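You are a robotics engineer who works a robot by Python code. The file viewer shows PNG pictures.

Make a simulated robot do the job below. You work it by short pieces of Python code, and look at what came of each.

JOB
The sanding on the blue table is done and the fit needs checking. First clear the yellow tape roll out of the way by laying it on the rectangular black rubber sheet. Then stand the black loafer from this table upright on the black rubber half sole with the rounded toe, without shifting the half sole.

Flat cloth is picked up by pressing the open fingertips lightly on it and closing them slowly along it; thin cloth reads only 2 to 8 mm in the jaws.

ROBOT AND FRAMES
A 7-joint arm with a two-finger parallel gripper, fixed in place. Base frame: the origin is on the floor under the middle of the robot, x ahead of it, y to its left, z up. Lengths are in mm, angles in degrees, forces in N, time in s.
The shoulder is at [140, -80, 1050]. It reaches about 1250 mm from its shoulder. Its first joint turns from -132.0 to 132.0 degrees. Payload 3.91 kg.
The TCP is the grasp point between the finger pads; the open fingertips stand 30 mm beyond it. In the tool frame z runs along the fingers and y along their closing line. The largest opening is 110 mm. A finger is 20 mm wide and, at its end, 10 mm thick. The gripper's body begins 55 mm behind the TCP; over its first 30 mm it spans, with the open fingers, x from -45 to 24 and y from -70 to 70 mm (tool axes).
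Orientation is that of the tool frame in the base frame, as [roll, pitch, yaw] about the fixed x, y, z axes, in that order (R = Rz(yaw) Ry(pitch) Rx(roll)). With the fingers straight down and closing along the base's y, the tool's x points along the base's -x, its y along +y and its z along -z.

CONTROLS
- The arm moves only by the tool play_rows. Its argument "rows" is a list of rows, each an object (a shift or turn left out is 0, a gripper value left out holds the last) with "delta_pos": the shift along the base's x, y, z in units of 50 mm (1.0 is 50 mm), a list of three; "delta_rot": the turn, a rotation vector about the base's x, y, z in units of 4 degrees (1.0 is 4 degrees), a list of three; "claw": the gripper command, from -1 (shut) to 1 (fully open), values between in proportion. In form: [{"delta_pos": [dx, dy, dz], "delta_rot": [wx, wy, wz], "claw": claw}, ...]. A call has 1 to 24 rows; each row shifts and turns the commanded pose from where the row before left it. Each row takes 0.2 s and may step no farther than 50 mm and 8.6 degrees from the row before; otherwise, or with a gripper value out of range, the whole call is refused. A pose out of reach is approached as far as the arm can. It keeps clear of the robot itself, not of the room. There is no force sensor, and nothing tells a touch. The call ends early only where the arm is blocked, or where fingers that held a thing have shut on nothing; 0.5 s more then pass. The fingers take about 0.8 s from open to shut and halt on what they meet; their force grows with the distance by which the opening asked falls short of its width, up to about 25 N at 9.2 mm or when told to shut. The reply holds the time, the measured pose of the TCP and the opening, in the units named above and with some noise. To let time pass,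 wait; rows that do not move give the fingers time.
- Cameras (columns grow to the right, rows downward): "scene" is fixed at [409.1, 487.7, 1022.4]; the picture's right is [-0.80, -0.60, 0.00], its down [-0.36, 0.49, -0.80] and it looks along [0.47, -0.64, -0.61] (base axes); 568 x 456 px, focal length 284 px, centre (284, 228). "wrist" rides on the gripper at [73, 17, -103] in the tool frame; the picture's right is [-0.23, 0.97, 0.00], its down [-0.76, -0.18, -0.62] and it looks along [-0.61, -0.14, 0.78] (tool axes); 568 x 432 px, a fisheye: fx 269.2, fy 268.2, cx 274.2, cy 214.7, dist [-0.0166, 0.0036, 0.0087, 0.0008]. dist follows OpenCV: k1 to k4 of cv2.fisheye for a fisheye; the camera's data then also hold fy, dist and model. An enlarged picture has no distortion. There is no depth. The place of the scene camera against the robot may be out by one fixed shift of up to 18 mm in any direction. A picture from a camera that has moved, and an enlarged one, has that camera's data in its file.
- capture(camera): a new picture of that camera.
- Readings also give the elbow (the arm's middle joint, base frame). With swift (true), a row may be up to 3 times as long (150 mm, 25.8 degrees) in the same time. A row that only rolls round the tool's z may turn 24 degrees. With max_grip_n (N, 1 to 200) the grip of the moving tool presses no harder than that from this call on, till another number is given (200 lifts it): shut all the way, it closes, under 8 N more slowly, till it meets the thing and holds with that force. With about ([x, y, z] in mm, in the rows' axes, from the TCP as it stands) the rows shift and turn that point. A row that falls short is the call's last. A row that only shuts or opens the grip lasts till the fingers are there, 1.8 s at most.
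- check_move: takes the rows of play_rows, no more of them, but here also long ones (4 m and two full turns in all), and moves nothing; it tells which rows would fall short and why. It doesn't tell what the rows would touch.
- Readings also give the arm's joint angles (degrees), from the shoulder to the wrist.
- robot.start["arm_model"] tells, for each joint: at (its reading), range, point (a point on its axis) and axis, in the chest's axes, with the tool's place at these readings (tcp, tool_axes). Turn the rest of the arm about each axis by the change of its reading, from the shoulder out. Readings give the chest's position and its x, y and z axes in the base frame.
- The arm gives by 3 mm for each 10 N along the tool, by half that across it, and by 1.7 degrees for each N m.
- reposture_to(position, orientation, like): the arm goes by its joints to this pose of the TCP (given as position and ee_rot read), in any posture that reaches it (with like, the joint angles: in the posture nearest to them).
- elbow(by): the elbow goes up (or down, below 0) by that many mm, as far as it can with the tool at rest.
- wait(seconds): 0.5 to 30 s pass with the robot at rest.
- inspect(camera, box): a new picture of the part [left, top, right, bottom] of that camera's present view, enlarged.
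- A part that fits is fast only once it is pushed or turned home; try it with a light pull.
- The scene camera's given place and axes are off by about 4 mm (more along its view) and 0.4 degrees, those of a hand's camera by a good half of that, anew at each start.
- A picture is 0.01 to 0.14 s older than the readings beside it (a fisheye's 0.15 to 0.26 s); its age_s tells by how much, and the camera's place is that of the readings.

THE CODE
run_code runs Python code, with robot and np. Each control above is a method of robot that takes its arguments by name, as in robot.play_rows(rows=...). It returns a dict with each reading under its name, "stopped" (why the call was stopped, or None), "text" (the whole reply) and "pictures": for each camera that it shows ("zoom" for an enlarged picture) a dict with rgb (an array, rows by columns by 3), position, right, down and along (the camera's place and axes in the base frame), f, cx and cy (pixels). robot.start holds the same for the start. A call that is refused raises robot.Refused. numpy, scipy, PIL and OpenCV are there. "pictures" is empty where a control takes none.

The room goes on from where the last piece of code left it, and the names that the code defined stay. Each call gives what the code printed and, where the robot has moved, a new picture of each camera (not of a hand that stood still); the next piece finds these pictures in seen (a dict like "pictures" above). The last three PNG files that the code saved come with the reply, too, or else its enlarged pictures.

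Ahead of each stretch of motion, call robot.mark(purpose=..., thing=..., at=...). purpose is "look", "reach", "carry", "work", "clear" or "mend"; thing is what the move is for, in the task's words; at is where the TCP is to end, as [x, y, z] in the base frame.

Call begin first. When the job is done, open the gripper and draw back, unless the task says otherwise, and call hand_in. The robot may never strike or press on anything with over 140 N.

Request:
begin()

```text
The code runs in /workdir/runs/start0.
t: 0.0
position: [633.1, -371.7, 713.9]
ee_rot: [180.0, 0.1, -180.0]
width: 110.0
joint angles: [57.6, 51.6, 31.7, 121.4, -66.2, 26.8, 27.1]
elbow: [397.1, -446.2, 1356.7]
chest position: [140.6, -0.1, 1050.4]
chest axes: [[1.0, -0.0002, -0.0001], [0.0002, 1.0, 0.0001], [0.0001, -0.0001, 1.0]]
at 0 s; pictures: scene, wrist
```

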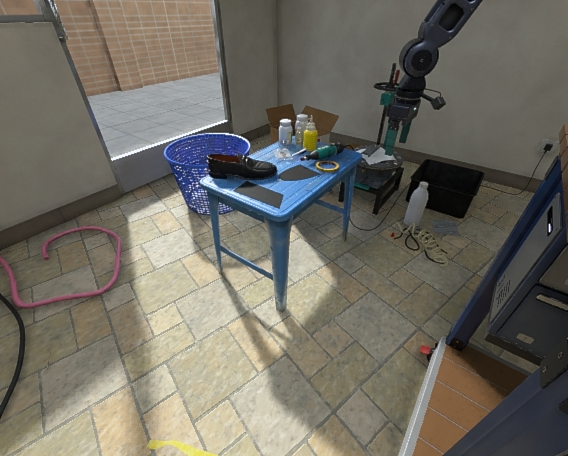

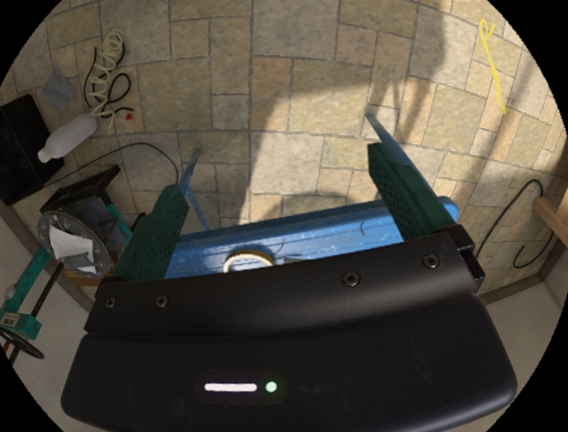

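```python
import os, json
from PIL import Image
print(os.getcwd())
print({k:(v if k!='pictures' else list(v)) for k,v in robot.start.items()})
for k,p in robot.start['pictures'].items():
    print(k,{a:b for a,b in p.items() if a!='rgb'})
z=robot.inspect(camera='scene',box=[190,100,380,250])
Z0=z['pictures']['zoom']
print(z['text'])
print({a:b for a,b in Z0.items() if a!='rgb'},Z0['rgb'].shape)
```

```text
/workdir/runs/start0
{'stopped': None, 'text': 't: 0.0\nposition: [633.1, -371.7, 713.9]\nee_rot: [180.0, 0.1, -180.0]\nwidth: 110.0\njoint angles: [57.6, 51.6, 31.7, 121.4, -66.2, 26.8, 27.1]\nelbow: [397.1, -446.2, 1356.7]\nchest position: [140.6, -0.1, 1050.4]\nchest axes: [[1.0, -0.0002, -0.0001], [0.0002, 1.0, 0.0001], [0.0001, -0.0001, 1.0]]', 't': 0.0, 'position': [633.1, -371.7, 713.9], 'ee_rot': [180.0, 0.1, -180.0], 'width': 110.0, 'joint angles': [57.6, 51.6, 31.7, 121.4, -66.2, 26.8, 27.1], 'elbow': [397.1, -446.2, 1356.7], 'chest position': [140.6, -0.1, 1050.4], 'chest axes': [[1.0, -0.0002, -0.0001], [0.0002, 1.0, 0.0001], [0.0001, -0.0001, 1.0]], 'pictures': ['scene', 'wrist'], 'arm_model': {'at': [57.58, 51.59, 31.74, 121.42, -66.19, 26.81, 27.13], 'range': [[-129.0, 129.0], [-84.0, 118.0], [-147.0, 147.0], [2.0, 147.0], [-164.0, 164.0], [-115.0, 115.0], [-172.0, 172.0]], 'point': [[-0.1, -79.9, -169.8], [-0.1, -79.9, 0.2], [68.1, -187.2, 101.0], [259.5, -444.9, 306.6], [356.5, -441.1, 172.1], [492.9, -371.6, -130.9], [492.9, -371.7, -200.9]], 'axis': [[0.0001, -0.0001, -1.0], [0.8441, 0.5361, 0.0], [0.4201, -0.6614, 0.6214], [0.5427, 0.7319, 0.4121], [0.4017, 0.2048, -0.8926], [-0.4559, 0.89, -0.001], [0.0002, -0.001, -1.0]], 'slides': [False, False, False, False, False, False, False], 'tcp': [492.9, -371.8, -335.9], 'tool_axes': [[-1.0, 0.0001, -0.0002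], [0.0001, 1.0, -0.001], [0.0002, -0.001, -1.0]]}}
scene {'position': array([ 409.1,  487.7, 1022.4]), 'right': array([-0.802 , -0.5973,  0.    ]), 'down': array([-0.3623,  0.4865, -0.795 ]), 'along': array([ 0.4748, -0.6376, -0.6066]), 'f': 284.2, 'cx': 284.0, 'cy': 228.0, 'age_s': 0.097}
wrist {'position': array([ 560.2, -355.3,  815.7]), 'right': array([ 0.2264,  0.9741, -0.0022]), 'down': array([ 0.7622, -0.1757,  0.623 ]), 'along': array([ 0.6064, -0.1427, -0.7822]), 'f': 269.2, 'cx': 274.2, 'cy': 214.7, 'fy': 268.2, 'dist': array([-0.0166,  0.0036,  0.0087,  0.0008]), 'model': 'fisheye', 'age_s': 0.211}
2.99 times; it has an f, cx and cy of its own
{'position': array([ 409.1,  487.7, 1022.4]), 'right': array([-0.802 , -0.5973,  0.    ]), 'down': array([-0.3623,  0.4865, -0.795 ]), 'along': array([ 0.4748, -0.6376, -0.6066]), 'f': 849.5, 'cx': 281.0, 'cy': 386.4, 'age_s': 0.097} (456, 568, 3)
at 0 s; pictures: 002_zoom.png
```

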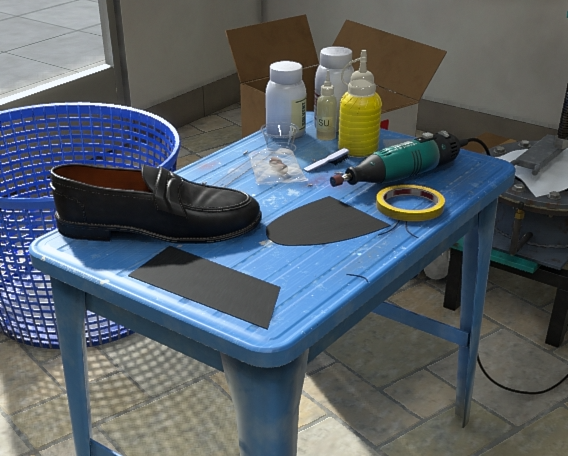

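```python
def zoom(cam,box,name=None):
    z=robot.inspect(camera=cam,box=box)
    return z['pictures']['zoom']
Z1=zoom('scene',[196,135,291,211])
Z2=zoom('scene',[268,128,363,204])
Z3=zoom('scene',[215,155,310,231])
for Z in (Z1,Z2,Z3): print(Z['f'],Z['cx'],Z['cy'])
```

```text
1698.9 526.1 556.8
1698.9 95.7 598.7
1698.9 412.5 437.3
at 0 s; pictures: 003_zoom.png, 004_zoom.png, 005_zoom.png
```

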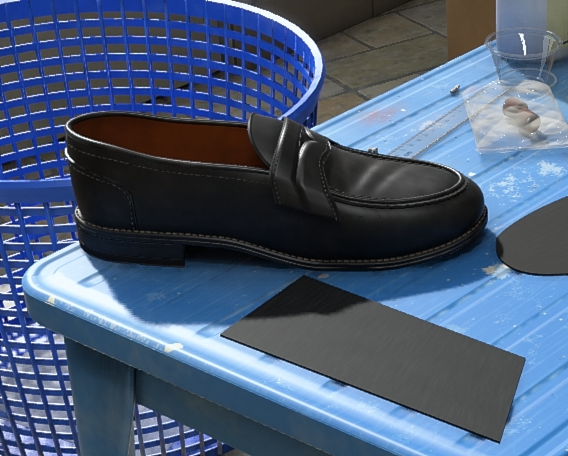

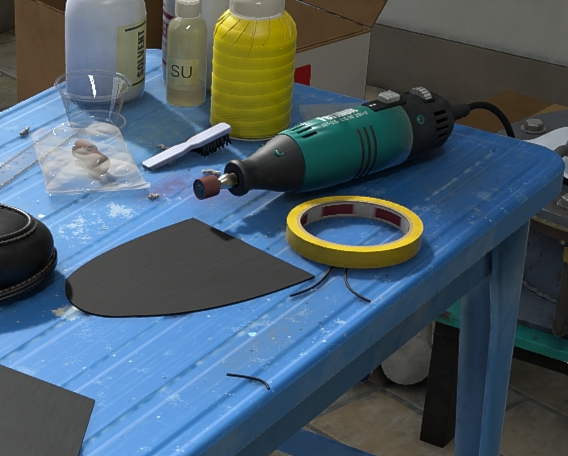

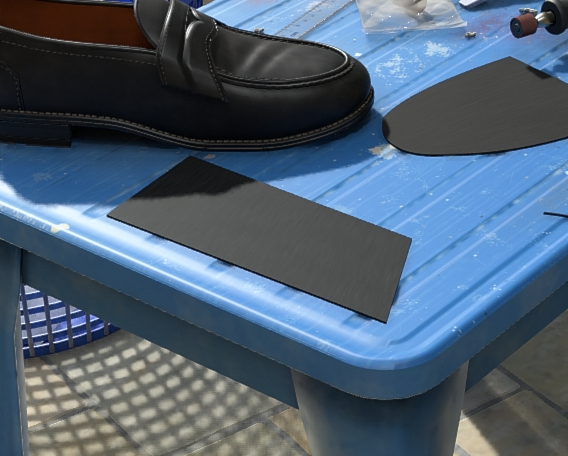

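```python
import cv2
from scipy.spatial.transform import Rotation as Rot
def Rc(p): return np.array([p['right'],p['down'],p['along']]).T
def ray(p,u,v):
    if p.get('model')=='fisheye':
        K=np.array([[p['f'],0,p['cx']],[0,p['fy'],p['cy']],[0,0,1.]])
        x,y=cv2.fisheye.undistortPoints(np.array([[[u,v]]],float),K,np.array(p['dist'],float))[0,0]
    else:
        x,y=(u-p['cx'])/p['f'],(v-p['cy'])/p.get('fy',p['f'])
    d=Rc(p)@np.array([x,y,1.]); return np.array(p['position'],float),d/np.linalg.norm(d)
def onz(p,u,v,z):
    o,d=ray(p,u,v); return o+d*(z-o[2])/d[2]
def proj(p,P):
    P=np.atleast_2d(np.array(P,float)); q=(P-np.array(p['position']))@Rc(p)
    if p.get('model')=='fisheye':
        r=np.hypot(q[:,0],q[:,1]); th=np.arctan2(r,q[:,2]); k=p['dist']
        td=th*(1+k[0]*th**2+k[1]*th**4+k[2]*th**6+k[3]*th**8)
        s=td/np.maximum(r,1e-9)
        return np.c_[p['f']*q[:,0]*s+p['cx'],p['fy']*q[:,1]*s+p['cy']]
    return np.c_[p['f']*q[:,0]/q[:,2]+p['cx'],p.get('fy',p['f'])*q[:,1]/q[:,2]+p['cy']]
def tri(*obs):
    A=np.zeros((3,3));b=np.zeros(3);rs=[]
    for p,u,v in obs:
        o,d=ray(p,u,v);M=np.eye(3)-np.outer(d,d);A+=M;b+=M@o;rs.append((o,M))
    X=np.linalg.solve(A,b)
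    return X.round(1),[round(float(np.linalg.norm(M@(X-o))),1) for o,M in rs]
S0=robot.start['pictures']['scene'];W0=robot.start['pictures']['wrist']
WZ0=zoom('wrist',[190,180,340,294])
WZ1=zoom('wrist',[330,130,480,244])
Z4=zoom('scene',[195,180,375,325])
print({a:b for a,b in WZ0.items() if a!='rgb'})
```

```text
{'position': array([ 560.2, -355.3,  815.7]), 'right': array([ 0.2264,  0.9741, -0.0022]), 'down': array([ 0.7622, -0.1757,  0.623 ]), 'along': array([ 0.6064, -0.1427, -0.7822]), 'f': 958.4, 'cx': 320.6, 'cy': 196.8, 'age_s': 0.211}
at 0 s; pictures: 006_zoom.png, 007_zoom.png, 008_zoom.png
```

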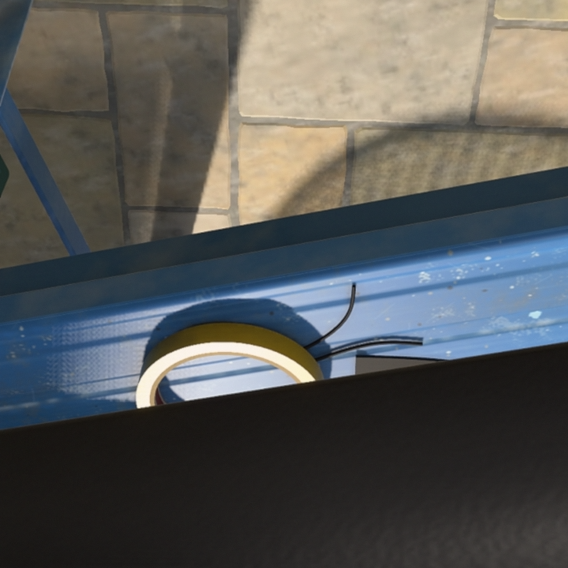

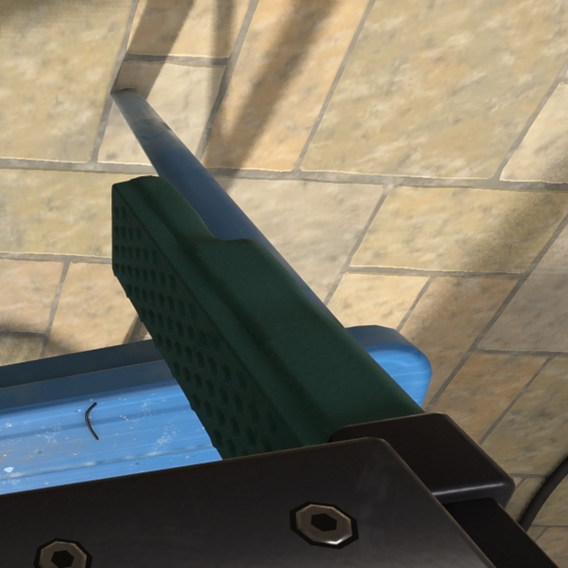

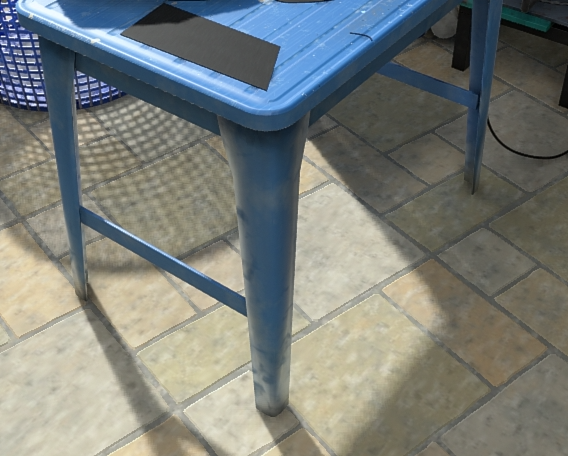

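```python
print(tri((Z2,370,301),(WZ0,354,284)))
print(tri((Z2,290,295),(WZ0,423,341)))
print(tri((Z2,314,277),(WZ0,356,356)))
print(tri((Z2,270,389),(WZ1,95,403)))
print(tri((Z2,227,375),(WZ1,98,439)))
print(tri((Z4,272,413),(WZ1,122,90)))
print(onz(Z4,272,413,0),onz(WZ1,122,90,0))
```

```text
(array([ 853.9, -408.6,  508.8]), [3.4, 3.4])
(array([ 899.2, -384.9,  508.1]), [4.2, 4.2])
(array([ 901.3, -417.6,  507.9]), [3.3, 3.3])
(array([ 848.7, -278.6,  507.2]), [2.6, 2.6])
(array([ 878.3, -277.3,  507. ]), [2.7, 2.7])
(array([ 865.6, -112.8,   -9.9]), [6.0, 6.0])
[ 867.59940453 -107.71558535    0.        ] [ 855.65558008 -116.87097615    0.        ]
at 0 s; pictures: none, as the robot has not moved
```

```python
def ortho(p,z,x0,x1,y0,y1,s=1.0,grid=50):
    # up = +x, left=+y
    xs=np.arange(x1,x0,-1/s); ys=np.arange(y1,y0,-1/s)
    X,Y=np.meshgrid(xs,ys,indexing='ij')
    P=np.c_[X.ravel(),Y.ravel(),np.full(X.size,z)]
    uv=proj(p,P).astype(np.float32).reshape(*X.shape,2)
    im=cv2.remap(np.ascontiguousarray(p['rgb']),uv[...,0],uv[...,1],cv2.INTER_CUBIC)
    if grid:
        ov=im.copy()
        for x in range(int(np.ceil(x0/grid)*grid),int(x1)+1,grid):
            r=int(round((x1-x)*s));cv2.line(ov,(0,r),(im.shape[1],r),(255,255,255),1)
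        for y in range(int(np.ceil(y0/grid)*grid),int(y1)+1,grid):
            c=int(round((y1-y)*s));cv2.line(ov,(c,0),(c,im.shape[0]),(255,255,255),1)
        im=cv2.addWeighted(im,0.75,ov,0.25,0)
        for x in range(int(np.ceil(x0/grid)*grid),int(x1)+1,grid):
            r=int(round((x1-x)*s));cv2.putText(im,str(x),(2,r-2),0,0.4,(255,255,0),1)
        for y in range(int(np.ceil(y0/grid)*grid),int(y1)+1,grid):
            c=int(round((y1-y)*s));cv2.putText(im,str(y),(c+2,12),0,0.4,(255,255,0),1)
    return im
def save(im,n): Image.fromarray(np.ascontiguousarray(im).astype(np.uint8)).save(n)
save(ortho(Z0,510,780,1350,-720,-30,1.4),'o0.png')
ZG=zoom('scene',[365,85,460,161])
im=ZG['rgb'].copy()
T=np.array(robot.start['position'])
for dy in (-55,55,-65,65):
    for dx in (-10,10):
        u,v=proj(ZG,T+[dx,dy,-30])[0]; cv2.circle(im,(int(u),int(v)),2,(255,0,0),-1)
save(cv2.resize(im,None,fx=2,fy=2,interpolation=cv2.INTER_CUBIC),'g.png')
```

```text
at 0 s; pictures: o0.png, g.png
```

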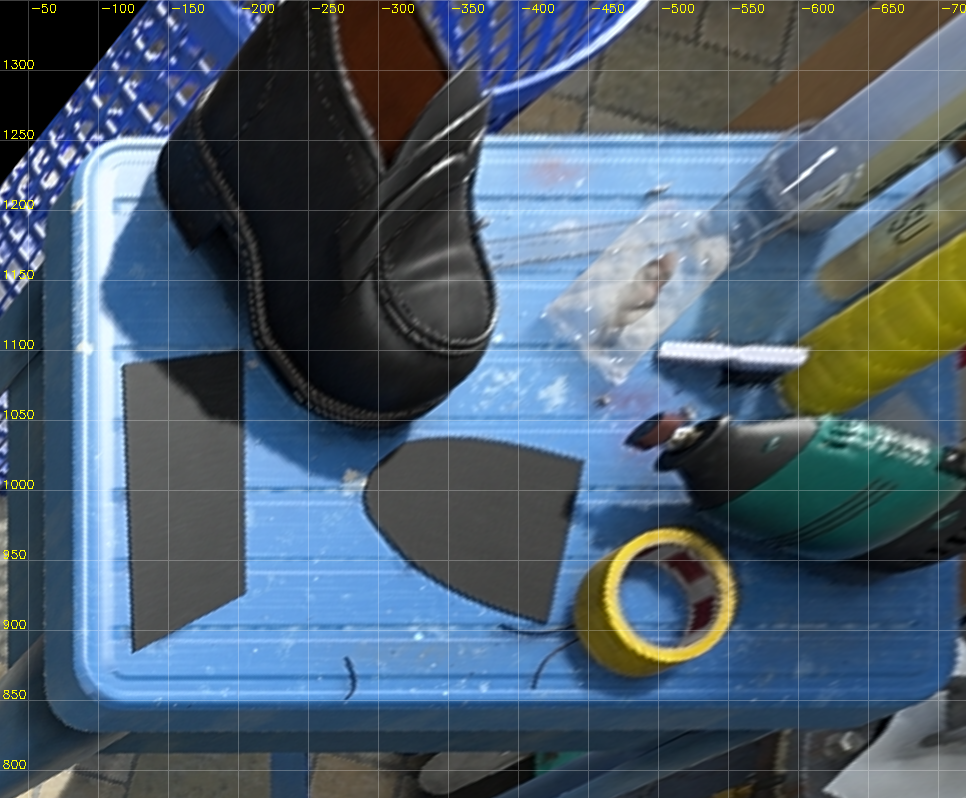

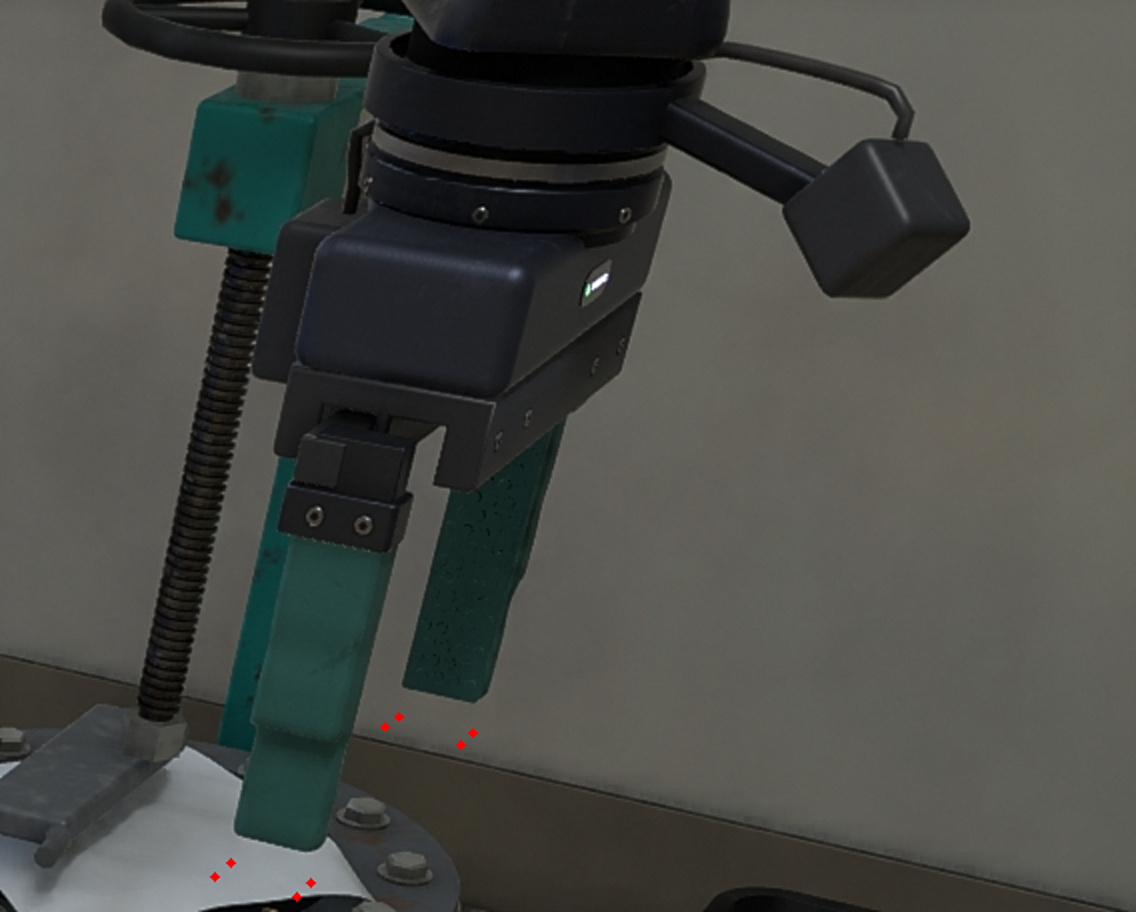

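```python
ZF=zoom('scene',[250,200,460,368])
WF=zoom('wrist',[130,10,420,230])
a=ortho(ZF,0,450,1000,-800,0,1.0,grid=0); b=ortho(WF,0,450,1000,-800,0,1.0,grid=0)
save(np.vstack([a,b]),'fl.png')
ga=cv2.cvtColor(a,cv2.COLOR_RGB2GRAY).astype(np.float32);gb=cv2.cvtColor(b,cv2.COLOR_RGB2GRAY).astype(np.float32)
hp=lambda g: cv2.GaussianBlur(g,(0,0),1.5)-cv2.GaussianBlur(g,(0,0),8)
ga,gb=hp(ga),hp(gb)
floor_m=[]
for r in range(70,490,60):
    for c in range(70,740,60):
        t=gb[r-40:r+40,c-40:c+40]; s=ga[r-65:r+65,c-65:c+65]
        if s.shape!=(130,130) or t.std()<1: continue
        m=cv2.matchTemplate(s,t,cv2.TM_CCOEFF_NORMED);_,mx,_,l=cv2.minMaxLoc(m)
        if mx>0.75:
            Pw=np.array([1000-r,0-c,0.]);Ps=np.array([1000-(r+l[1]-25),-(c+l[0]-25),0.])
            floor_m.append((Pw,Ps));print(Pw,Ps-Pw,round(mx,2))
```

```text
[ 930. -370.    0.] [ 7. -5.  0.] 0.96
[ 930. -430.    0.] [ 7. -6.  0.] 0.96
[ 930. -490.    0.] [ 7. -7.  0.] 0.95
[ 930. -550.    0.] [ 7. -7.  0.] 0.93
[ 930. -610.    0.] [ 7. -9.  0.] 0.95
[ 930. -670.    0.] [ 8. -8.  0.] 0.94
[ 870. -250.    0.] [ 6. -4.  0.] 0.92
[ 870. -310.    0.] [ 6. -5.  0.] 0.96
[ 870. -370.    0.] [ 6. -5.  0.] 0.96
[ 870. -430.    0.] [ 6. -6.  0.] 0.96
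[ 870. -490.    0.] [ 6. -7.  0.] 0.95
[ 870. -550.    0.] [ 7. -7.  0.] 0.92
[ 870. -610.    0.] [ 7. -9.  0.] 0.95
[ 870. -670.    0.] [ 7. -9.  0.] 0.8
[810. -70.   0.] [ 5. -2.  0.] 0.98
[ 810. -130.    0.] [ 5. -2.  0.] 0.95
[ 810. -190.    0.] [ 5. -3.  0.] 0.97
[ 810. -250.    0.] [ 5. -4.  0.] 0.98
[ 810. -310.    0.] [ 5. -5.  0.] 0.96
[ 810. -370.    0.] [ 5. -5.  0.] 0.95
[ 810. -430.    0.] [ 5. -7.  0.] 0.95
[ 810. -490.    0.] [ 6. -7.  0.] 0.95
[ 810. -550.    0.] [ 6. -8.  0.] 0.93
[ 810. -610.    0.] [ 6. -8.  0.] 0.96
[ 810. -670.    0.] [ 6. -9.  0.] 0.93
[ 810. -730.    0.] [ 6. -9.  0.] 0.96
[750. -70.   0.] [ 4. -2.  0.] 0.97
[ 750. -130.    0.] [ 4. -2.  0.] 0.94
[ 750. -190.    0.] [ 4. -4.  0.] 0.88
[ 750. -250.    0.] [ 4. -4.  0.] 0.92
[ 750. -310.    0.] [ 4. -5.  0.] 0.91
[ 750. -370.    0.] [ 5. -5.  0.] 0.91
[ 750. -430.    0.] [ 5. -7.  0.] 0.95
[ 750. -490.    0.] [ 5. -7.  0.] 0.95
[ 750. -550.    0.] [ 4. -8.  0.] 0.95
[ 750. -610.    0.] [ 5. -8.  0.] 0.97
[ 750. -670.    0.] [ 6. -9.  0.] 0.93
[ 750. -730.    0.] [  5. -10.   0.] 0.96
[690. -70.   0.] [ 3. -2.  0.] 0.97
[ 690. -130.    0.] [ 3. -2.  0.] 0.95
[ 690. -190.    0.] [ 3. -3.  0.] 0.94
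[ 690. -250.    0.] [ 3. -4.  0.] 0.97
[ 690. -310.    0.] [ 3. -5.  0.] 0.97
[ 690. -370.    0.] [ 4. -5.  0.] 0.96
[ 690. -430.    0.] [ 3. -6.  0.] 0.97
[ 690. -490.    0.] [ 5. -7.  0.] 0.96
[ 690. -550.    0.] [ 4. -8.  0.] 0.97
[ 690. -610.    0.] [ 4. -8.  0.] 0.96
[ 690. -670.    0.] [ 4. -9.  0.] 0.95
[ 690. -730.    0.] [  4. -10.   0.] 0.94
[630. -70.   0.] [ 2. -1.  0.] 0.97
[ 630. -130.    0.] [ 2. -3.  0.] 0.97
[ 630. -190.    0.] [ 3. -3.  0.] 0.96
[ 630. -250.    0.] [ 3. -4.  0.] 0.97
[ 630. -310.    0.] [ 3. -5.  0.] 0.97
[ 630. -370.    0.] [ 3. -5.  0.] 0.97
[ 630. -430.    0.] [ 3. -6.  0.] 0.97
[ 630. -490.    0.] [ 3. -6.  0.] 0.94
[ 630. -550.    0.] [ 4. -8.  0.] 0.96
[ 630. -610.    0.] [ 4. -8.  0.] 0.94
[ 630. -670.    0.] [ 4. -9.  0.] 0.96
[ 630. -730.    0.] [  4. -10.   0.] 0.95
[ 570. -130.    0.] [ 2. -3.  0.] 0.97
[ 570. -190.    0.] [ 2. -3.  0.] 0.96
[ 570. -250.    0.] [ 2. -5.  0.] 0.98
[ 570. -310.    0.] [ 2. -5.  0.] 0.98
[ 570. -370.    0.] [ 2. -6.  0.] 0.97
[ 570. -430.    0.] [ 3. -6.  0.] 0.96
[ 570. -490.    0.] [ 2. -8.  0.] 0.97
[ 570. -550.    0.] [ 3. -8.  0.] 0.97
[ 570. -610.    0.] [ 3. -8.  0.] 0.96
[ 570. -670.    0.] [ 3. -9.  0.] 0.94
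[ 570. -730.    0.] [  3. -10.   0.] 0.97
at 0 s; pictures: fl.png
```

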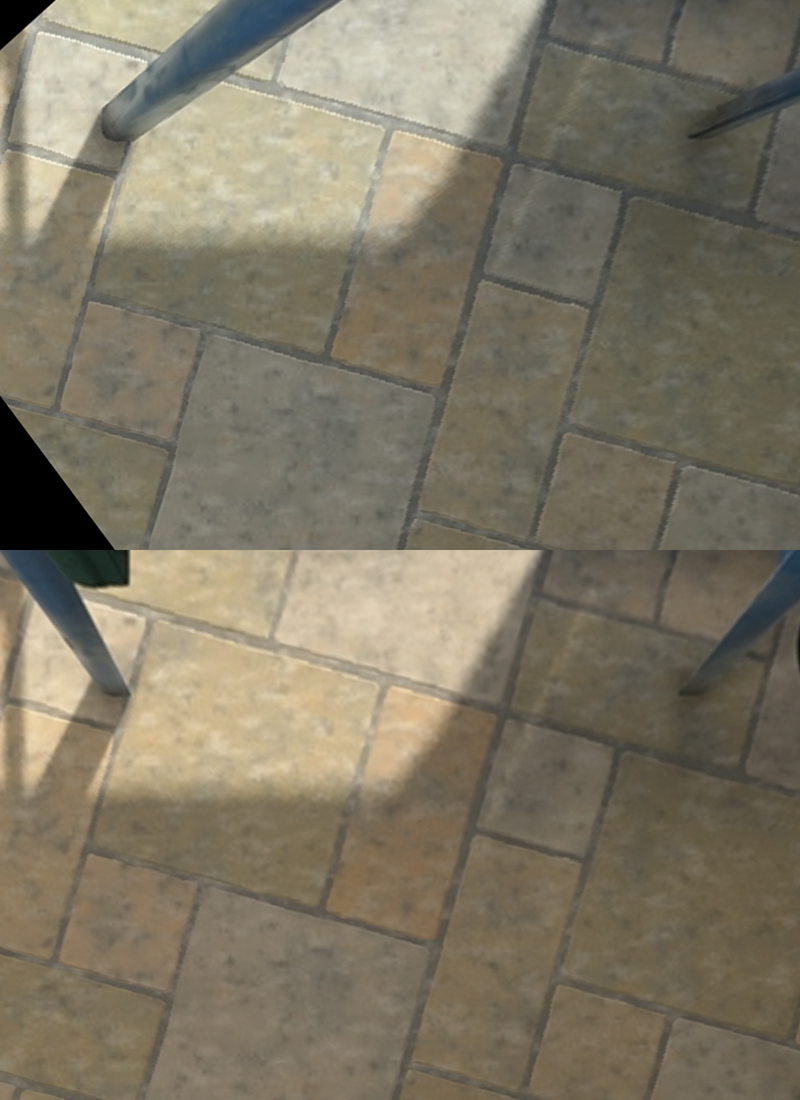

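```python
from scipy.optimize import least_squares
def corr(p,x,scene):
    q=dict(p);R=Rc(p)
    if scene:
        q['position']=np.array(p['position'])+x[0:3];R=R@Rot.from_rotvec(np.radians(x[3:6])).as_matrix()
    else:
        q['position']=np.array(p['position'])+R@x[6:9];R=R@Rot.from_rotvec(np.radians(x[9:12])).as_matrix()
    q['right'],q['down'],q['along']=R.T
    return q
isS=lambda p: abs(p['position'][1]-487.7)<0.5
tabobs=[[(Z2,370,301),(WZ0,354,284)],[(Z2,290,295),(WZ0,423,341)],[(Z2,314,277),(WZ0,356,356)],[(Z2,270,389),(WZ1,95,403)],[(Z2,227,375),(WZ1,98,439)]]
T0=np.array(robot.start['position'])
known=[(ZG,T0+[10,65,-30],(233/2,836/2)),(ZG,T0+[-10,65,-30],(315/2,855/2)),(ZG,T0+[10,-55,-30],(402/2,687/2)),(ZG,T0+[-10,-55,-30],(477/2,704/2))]
def res(x):
    r=[x[0:3]/10,x[3:6]/0.3,x[6:9]/1.5,x[9:12]/0.2]
    s=corr(ZF,x,1);w=corr(WF,x,0)
    for Pw,Ps in floor_m:
        r.append((onz(s,*proj(ZF,Ps)[0],0)-onz(w,*proj(WF,Pw)[0],0))[:2]/1.5)
    for ob in tabobs:
        P=[onz(corr(p,x,isS(p)),u,v,x[12]) for p,u,v in ob]
        r.append((P[0]-P[1])[:2]/1.5)
    for p,P,uv in known: r.append((proj(corr(p,x,1),P)[0]-uv)/2)
    return np.concatenate(r)
x0=np.zeros(13);x0[12]=510
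sol=least_squares(res,x0);CX=sol.x
print(CX.round(2),sol.cost,np.sqrt(np.diag(np.linalg.inv(sol.jac.T@sol.jac))).round(2))
C=lambda p: corr(p,CX,isS(p))
for ob in tabobs: print(tri(*[(C(p),u,v) for p,u,v in ob]))
ZT=zoom('scene',[300,145,356,190])
save(cv2.resize(ZT['rgb'],None,fx=2,fy=2,interpolation=cv2.INTER_CUBIC),'t.png')
```

```text
[ 4.8100e+00 -2.7700e+00 -1.0320e+01 -1.5000e-01  1.3000e-01  1.0000e-02
  6.4000e-01 -1.3800e+00  5.8000e-01 -8.0000e-02  1.5000e-01  5.0000e-02
  5.0064e+02] 10.129395697944325 [2.57 2.65 1.79 0.08 0.14 0.12 1.38 0.94 1.24 0.12 0.14 0.14 0.81]
(array([ 856.2, -407.5,  500.9]), [0.0, 0.0])
(array([ 900.9, -383.2,  500.9]), [0.5, 0.5])
(array([ 903.2, -416.4,  500.4]), [0.4, 0.4])
(array([ 849.8, -275.8,  500.7]), [0.5, 0.5])
(array([ 879.3, -274.5,  500.8]), [0.7, 0.7])
at 0 s; pictures: t.png
```

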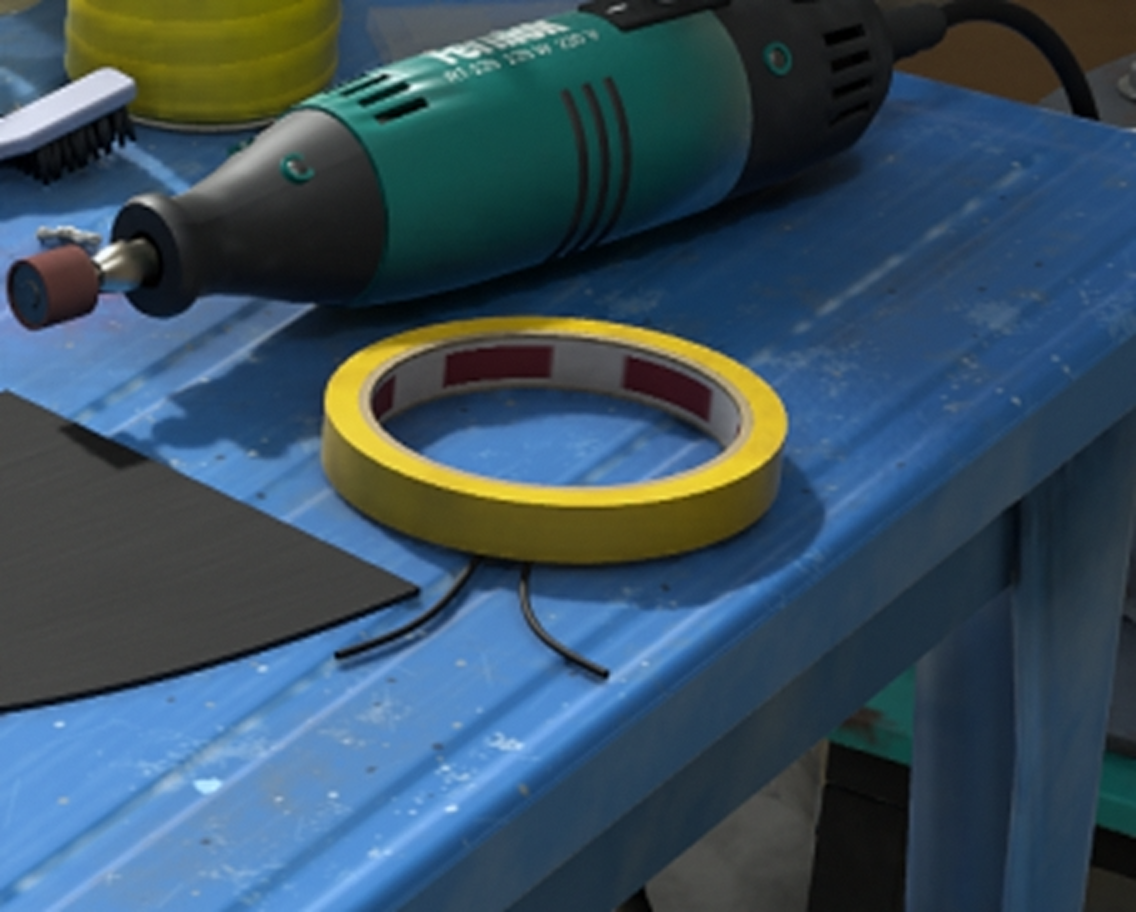

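```python
top=[(ZT,u/2,v/2) for u,v in [(324,405),(550,317),(788,430),(560,506),(400,472),(700,490),(420,332),(700,349)]]+[(WZ0,u,v) for u,v in [(136,400),(150,368),(220,342),(290,358),(321,380)]]
bot=[(ZT,u/2,v/2) for u,v in [(560,564),(400,531),(700,546)]]+[(WZ0,228,323)]
def rt(x):
    return [np.hypot(*(onz(C(p),u,v,x[3])[:2]-x[:2]))-x[2] for p,u,v in top]+[np.hypot(*(onz(C(p),u,v,x[4])[:2]-x[:2]))-x[2] for p,u,v in bot]
s=least_squares(rt,[910,-490,47,515,500]);print(s.x.round(1),np.round(s.fun,1))
sheet=np.array([onz(C(Z3),u,v,502) for u,v in [(107,215),(191,155),(411,238),(387,321)]]);print(sheet.round(1))
hs=np.array([onz(C(Z2),u,v,502) for u,v in [(192,218),(314,276),(66,285),(75,305),(130,316),(230,304),(120,245)]]);print(hs.round(1))
am=robot.start['arm_model'];CH=np.array([140.,0,1050.])
def fk(q,pts=False):
    R=np.eye(3);t=np.zeros(3);P=[]
    for i in range(7):
        a=np.array(am['axis'][i]);a/=np.linalg.norm(a);p=np.array(am['point'][i])
        P.append(R@p+t+CH)
        Ri=Rot.from_rotvec(a*np.radians(q[i]-am['at'][i])).as_matrix()
        t=R@(p-Ri@p)+t;R=R@Ri
    out=(R@np.array(am['tcp'])+t+CH,R@np.array(am['tool_axes']).T)
    return out+(P,) if pts else out
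lo,hi=np.array(am['range']).T
def ik(P,R,q0):
    def f(q):
        p,r=fk(q);return np.r_[p-P,np.degrees(Rot.from_matrix(r@R.T).as_rotvec())*3,(q-q0)*0.01]
    s=least_squares(f,np.clip(q0,lo+.1,hi-.1),bounds=(lo,hi));return s.x,np.linalg.norm(s.fun[:6])
RD=np.diag([-1.,1,-1])
def Rz(a): return Rot.from_euler('z',a,degrees=True).as_matrix()
def Ry(a): return Rot.from_euler('y',a,degrees=True).as_matrix()
def ori(yaw,tilt=0): return Rz(yaw)@Ry(-tilt)@RD   # tilt>0: fingers lean forward (away from camera side)
q0=np.array(robot.start['joint angles'])
q=q0
for P,yw,tl in [([910,-485,534],20,0),([1000,-160,536],20,0),([1160,-235,545],37,0),([1160,-235,545],37,15),([1160,-235,545],37,20),([1060,-330,650],-30,15),([960,-420,547],-104,15),([960,-420,547],-104,20)]:
    q,e=ik(np.array(P,float),ori(yw,tl),q);print(P,yw,tl,q.round(0),round(e,1))
save(ortho(C(Z0),501,780,1350,-720,-30,1.4),'o0.png')
```

```text
[ 910.4 -480.3   44.6  512.3  500.6] [ 1.2 -0.5  2.  -0.9 -0.5 -0.8 -1.5 -0.7  1.5  0.2 -1.1 -0.8  2.4  0.2
  0.1  0.2 -0.9]
[[1084.6 -115.4  502. ]
 [1095.4 -200.7  502. ]
 [ 923.9 -202.1  502. ]
 [ 882.3 -124.4  502. ]]
[[1015.5 -439.7  502. ]
 [ 901.9 -414.3  502. ]
 [1024.5 -306.9  502. ]
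 [1003.2 -288.4  502. ]
 [ 966.6 -297.4  502. ]
 [ 924.8 -348.6  502. ]
 [1030.8 -375.3  502. ]]
[910, -485, 534] 20 0 [ 48.  86.  40.  65. -59.  48. -17.] 0.0
[1000, -160, 536] 20 0 [ 26.  85.  40.  67. -59.  48.   6.] 0.0
[1160, -235, 545] 37 0 [ 12. 103.  46.  10. -49.  65. -42.] 20.4
[1160, -235, 545] 37 15 [ 18. 102.  52.  17. -45.  57. -46.] 0.0
[1160, -235, 545] 37 20 [ 22. 100.  53.  27. -44.  49. -44.] 0.0
[1060, -330, 650] -30 15 [ 21.  72.  12.  65. -29.  31.  35.] 0.0
[960, -420, 547] -104 15 [ 14.  79.  -9.  63. -10.  38.  96.] 0.0
[960, -420, 547] -104 20 [ 11.  80. -13.  63. -12.  38. 100.] 0.0
at 0 s; pictures: o0.png
```

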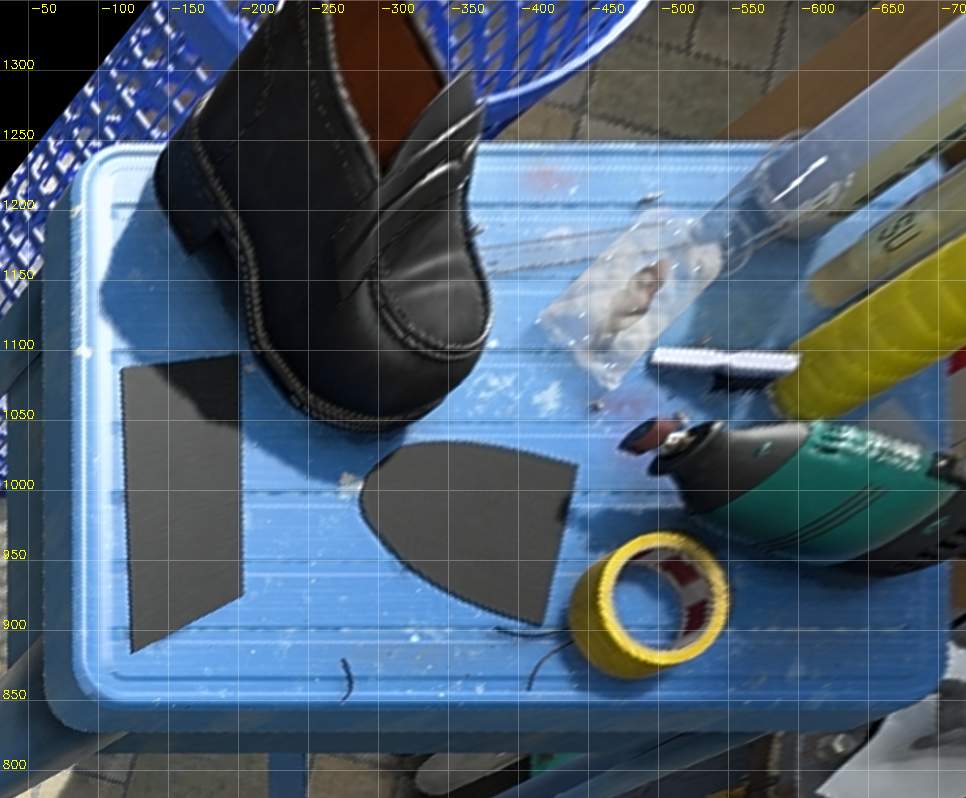

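```python
from scipy.interpolate import PchipInterpolator
from scipy.spatial.transform import Slerp
ST={'P':np.array(robot.start['position']),'R':Rot.from_euler('xyz',robot.start['ee_rot'],degrees=True).as_matrix()}
def upd(r):
    ST['P']=np.array(r['position']);ST['R']=Rot.from_euler('xyz',r['ee_rot'],degrees=True).as_matrix();ST['q']=np.array(r['joint angles']);ST['w']=r['width']
    print(r['t'],r['position'],r['ee_rot'],'w',r['width'],r['joint angles'],'stopped:',r['stopped'])
def plan(wps,vmax=40,wmax=7.5,claw=None,nmin=3):
    Ps=np.array([ST['P']]+[np.array(w[0],float) for w in wps]);Rs=[ST['R']]
    for w in wps: Rs.append(w[1] if len(w)>1 and w[1] is not None else Rs[-1])
    Rs=Rot.from_matrix(np.array(Rs))
    d=np.maximum(np.linalg.norm(np.diff(Ps,axis=0),axis=1)/vmax,np.degrees((Rs[1:]*Rs[:-1].inv()).magnitude())/wmax)
    s=np.r_[0,np.cumsum(d)];fp=PchipInterpolator(s,Ps);fr=Slerp(s,Rs)
    n=max(nmin,int(np.ceil(s[-1])))
    while True:
        k=np.arange(n);v=np.minimum(1,np.minimum(k+0.8,n-k-0.4)/2.6);u=np.clip(np.r_[0,np.cumsum(v)]/v.sum()*s[-1],0,s[-1])
        P=fp(u);R=fr(u);dp=np.diff(P,axis=0);dr=np.degrees((R[1:]*R[:-1].inv()).as_rotvec())
        if np.linalg.norm(dp,axis=1).max()<=min(49.5,vmax*1.15) and np.linalg.norm(dr,axis=1).max()<=min(8.5,wmax*1.1): break
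        n+=1
    rows=[{'delta_pos':(a/50).tolist(),'delta_rot':(b/4).tolist()} for a,b in zip(dp,dr)]
    if claw is not None:
        for r in rows: r['claw']=claw
    return rows,P,R
def play(rows,**kw):
    for i in range(0,len(rows),24):
        r=robot.play_rows(rows=rows[i:i+24],**kw);upd(r)
        if r['stopped']: print(r['text']);break
    return r
rows,P,R=plan([([908,-480,595],ori(25))])
print(len(rows),robot.check_move(rows=rows)['text'])
robot.mark(purpose='reach',thing='yellow tape roll',at=[910,-480,533])
r1=play(rows)
```

```text
10 every row is in reach
2.6 [909.5, -480.2, 597.3] [180.0, -0.2, -155.2] w 110.0 [49.8, 80.7, 41.5, 70.3, -58.6, 50.4, -20.1] stopped: None
at 3 s; pictures: scene, wrist
```

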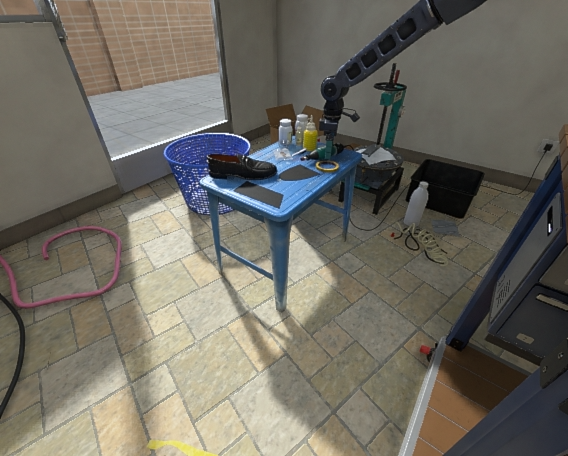

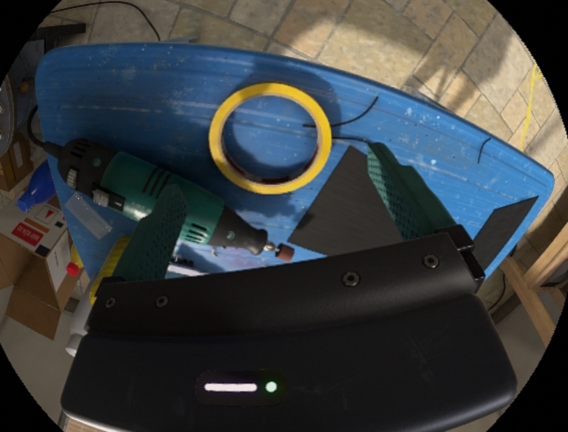

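```python
c=robot.capture(camera='wrist');W1=c['pictures']['wrist'];print(c['text'],W1['position'],seen['wrist']['position'])
WA=zoom('wrist',[190,60,410,280])
WB=zoom('wrist',[20,100,320,290])
save(ortho(C(WA),512.3,820,1060,-600,-340,3,grid=20),'o1.png')
save(cv2.resize(WA['rgb'],None,fx=2,fy=2,interpolation=cv2.INTER_CUBIC),'wa.png')
save(WB['rgb'],'wb.png')
```

```text
taken [ 836.3 -495.8  699.8] [ 836.3 -495.8  699.8]
at 3 s; pictures: o1.png, wa.png, wb.png
```

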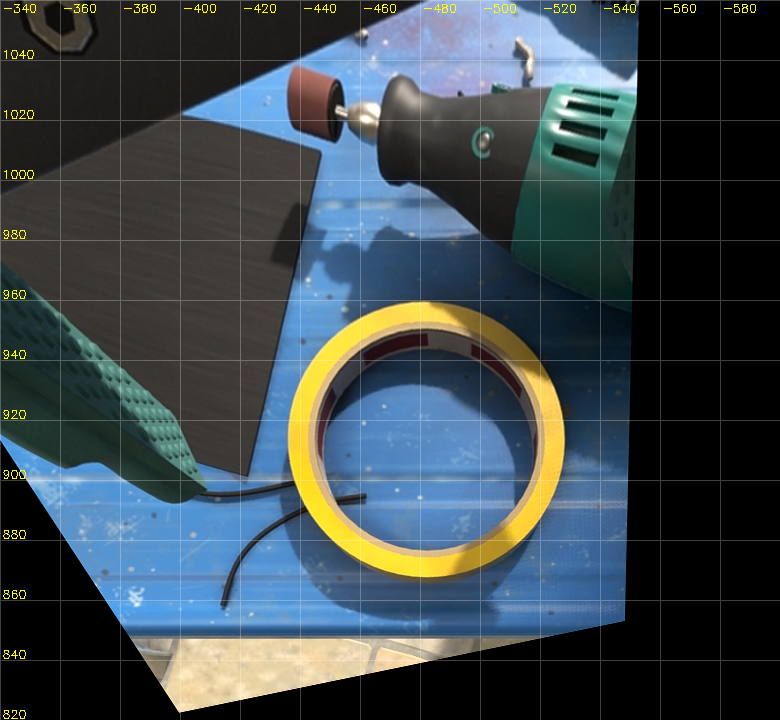

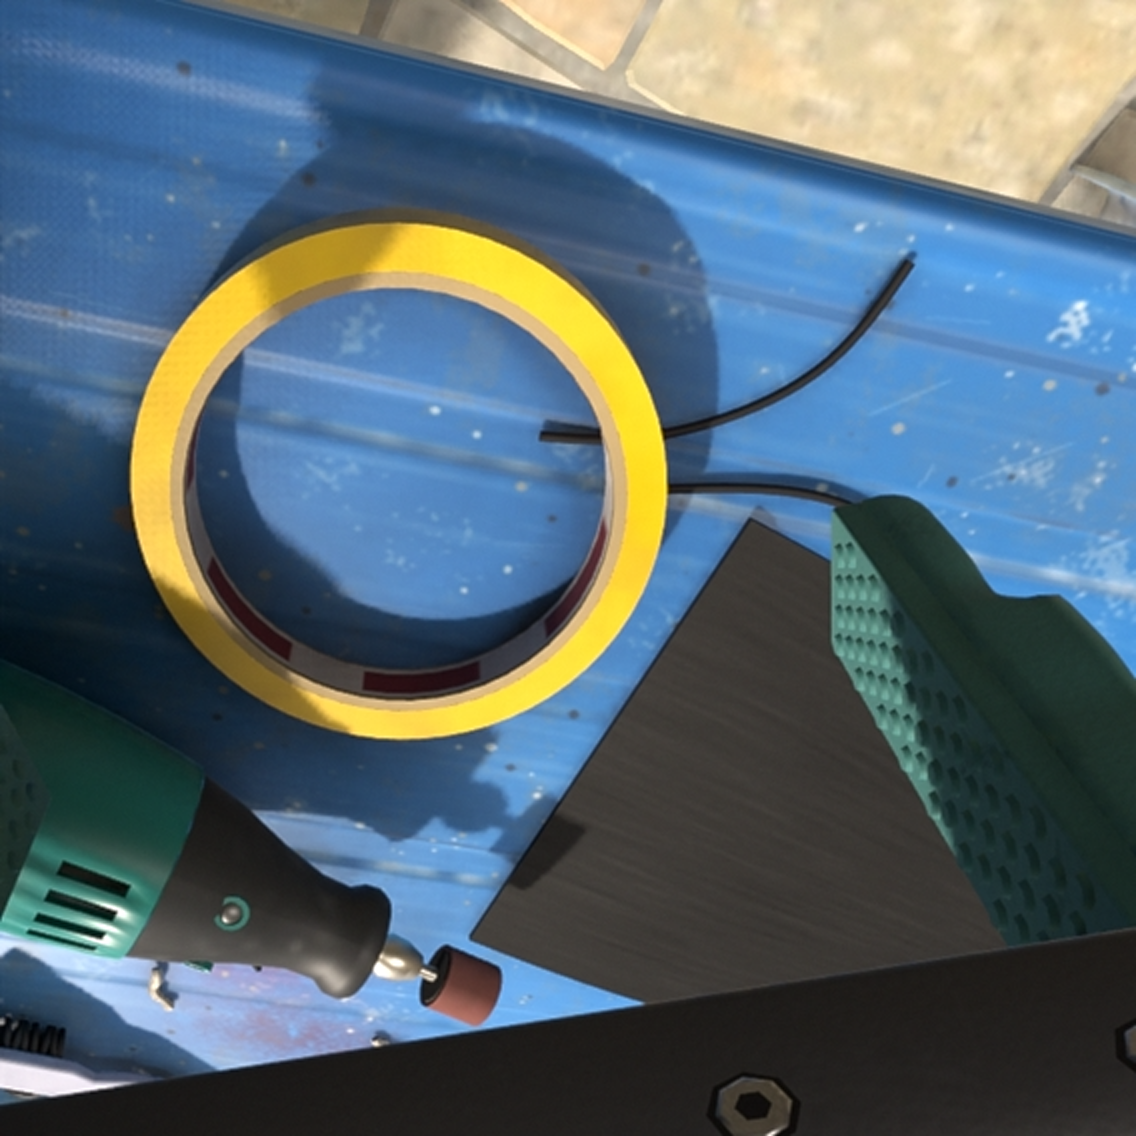

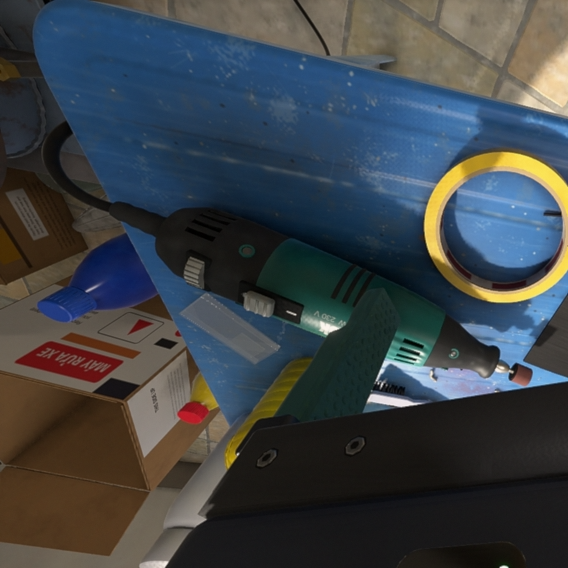

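```python
free=[[(ZT,607/2,675/2),(WZ0,354,284),(WA,455,130)],[(ZT,418/2,590/2),(WZ0,356,356),(WA,376,258.5)],[(Z2,192,218),(WA,235,468.5)],
[(ZT,149,84),(WA,115.5,456)],[(ZT,389,29.5),(WB,247,250)],[(ZT,26.5,144),(WA,231,492.5)],[(Z2,270,389),(WZ1,95,403)],[(Z2,227,375),(WZ1,98,439)]]
for ob in free: print(tri(*[(C(p),u,v) for p,u,v in ob]))
tp=lambda v: ST['P']+ST['R']@np.array(v,float)
print(proj(C(WA),[tp([10,55,30]),tp([-10,55,30])])*2,proj(WA,[tp([10,55,30]),tp([-10,55,30])])*2)
print(proj(C(WB),[tp([10,-55,30]),tp([-10,-55,30])]),proj(WB,[tp([10,-55,30]),tp([-10,-55,30])]))
def trires(ob,x):
    A=np.zeros((3,3));b=np.zeros(3);rs=[]
    for p,u,v in ob:
        o,d=ray(corr(p,x,isS(p)),u,v);M=np.eye(3)-np.outer(d,d);A+=M;b+=M@o;rs.append((o,M))
    X=np.linalg.solve(A,b);return np.concatenate([M@(X-o) for o,M in rs])
def res2(x): return np.concatenate([res(x)]+[trires(ob,x)/0.7 for ob in free])
sol=least_squares(res2,CX);CX=sol.x;print(CX.round(2))
for ob in free: print(tri(*[(C(p),u,v) for p,u,v in ob]))
top+= [(WA,u/2,v/2) for u,v in [(131,470),(667,480),(400,222),(395,740),(205,300),(590,300),(590,660),(205,658)]]
s=least_squares(rt,[910,-490,47,515,500]);print(s.x.round(1),np.round(s.fun,1))
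```

```text
(array([ 858.1, -408.5,  499.4]), [1.5, 0.8, 1.5])
(array([ 904.3, -417.1,  500.1]), [1.2, 0.6, 1.1])
(array([1018.9, -443.7,  500.5]), [1.0, 1.0])
(array([ 985.6, -500.3,  538.5]), [1.4, 1.4])
(array([ 935.7, -614.7,  536.7]), [1.3, 1.3])
(array([1010.9, -448.3,  524.1]), [1.5, 1.5])
(array([ 849.8, -275.8,  500.7]), [0.5, 0.5])
(array([ 879.3, -274.5,  500.8]), [0.7, 0.7])
[[837.1435291  496.38245742]
 [837.20663666 638.99297875]] [[844.1756628  488.29131937]
 [843.89946565 631.20127109]]
[[385.47836045 284.33259187]
 [403.6878489  318.12478903]] [[388.38799581 281.9426965 ]
 [406.3123624  315.79675801]]
[ 3.9900e+00  6.0000e-01 -8.8900e+00 -1.1000e-01  9.0000e-02  8.0000e-02
  1.4000e+00 -2.6300e+00 -1.0600e+00 -2.5000e-01  2.3000e-01  1.6000e-01
  5.0126e+02]
(array([ 857.7, -407.1,  500.1]), [0.5, 0.7, 0.5])
(array([ 904.1, -415.7,  500.8]), [0.2, 0.5, 0.4])
(array([1019.3, -442.5,  500.7]), [0.1, 0.1])
(array([ 986. , -499.5,  538.6]), [0.4, 0.4])
(array([ 935.4, -614.1,  537. ]), [0.0, 0.0])
(array([1011.4, -447.2,  524.3]), [0.6, 0.6])
(array([ 850.4, -274.1,  501.3]), [0.3, 0.3])
(array([ 879.9, -272.8,  501.4]), [0.5, 0.5])
[ 912.1 -480.5   45.5  512.3  500.8] [ 0.3 -1.2  1.4 -1.6 -1.4 -1.4 -2.2 -1.4  0.1 -0.5 -0.6 -0.1  2.8  1.2
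  0.2  0.5  1.3  0.9  0.3  0.   1.4  0.1 -0.2  0.1 -0.1]
at 3 s; pictures: none, as the robot has not moved
```

```python
robot.mark(purpose='reach',thing='yellow tape roll',at=[912.5,-481,533.5])
rows,P,R=plan([([912.5,-481,534],None)],vmax=22)
r=play(rows)
ZT2=zoom('scene',[300,140,356,185])
save(cv2.resize(ZT2['rgb'],None,fx=2,fy=2,interpolation=cv2.INTER_CUBIC),'t.png')
```

```text
3.8 [912.3, -481.1, 531.9] [180.0, -0.3, -154.7] w 110.0 [48.2, 86.4, 40.4, 65.0, -59.8, 48.8, -21.7] stopped: None
at 4 s; pictures: scene, wrist, t.png
```

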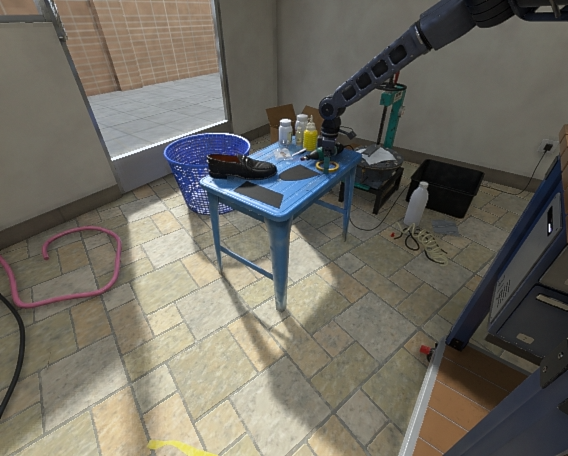

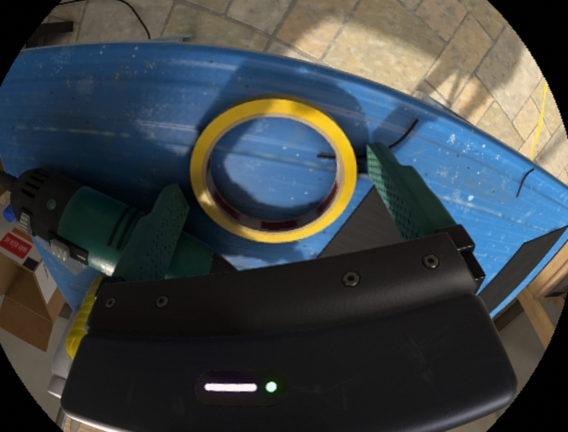

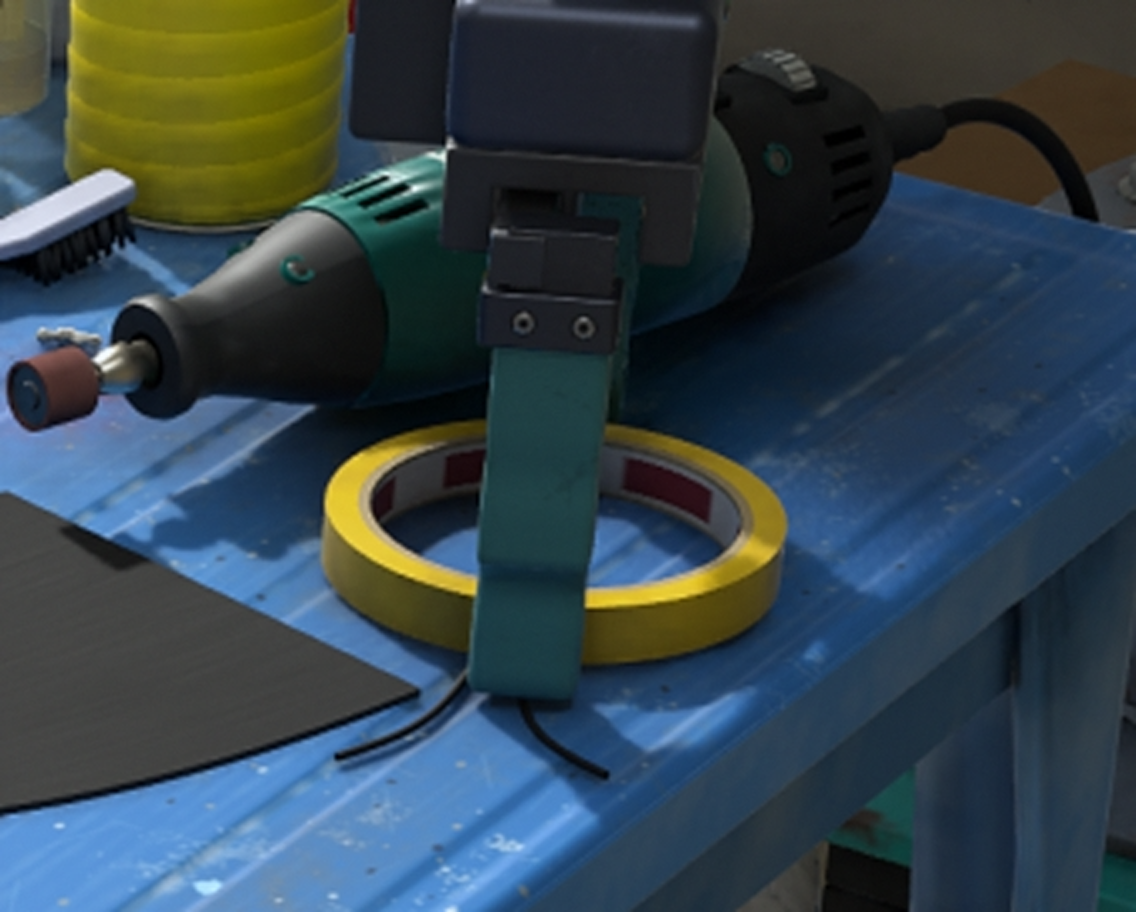

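```python
W2=seen['wrist']
r=play([{'claw':-1}],max_grip_n=15)
WC=zoom('wrist',[160,70,400,270])
```

```text
5.3 [912.3, -480.7, 532.5] [180.0, -0.3, -154.7] w 91.4 [48.2, 86.3, 40.4, 65.1, -59.8, 48.8, -21.7] stopped: None
at 5 s; pictures: scene, wrist, 023_zoom.png
```

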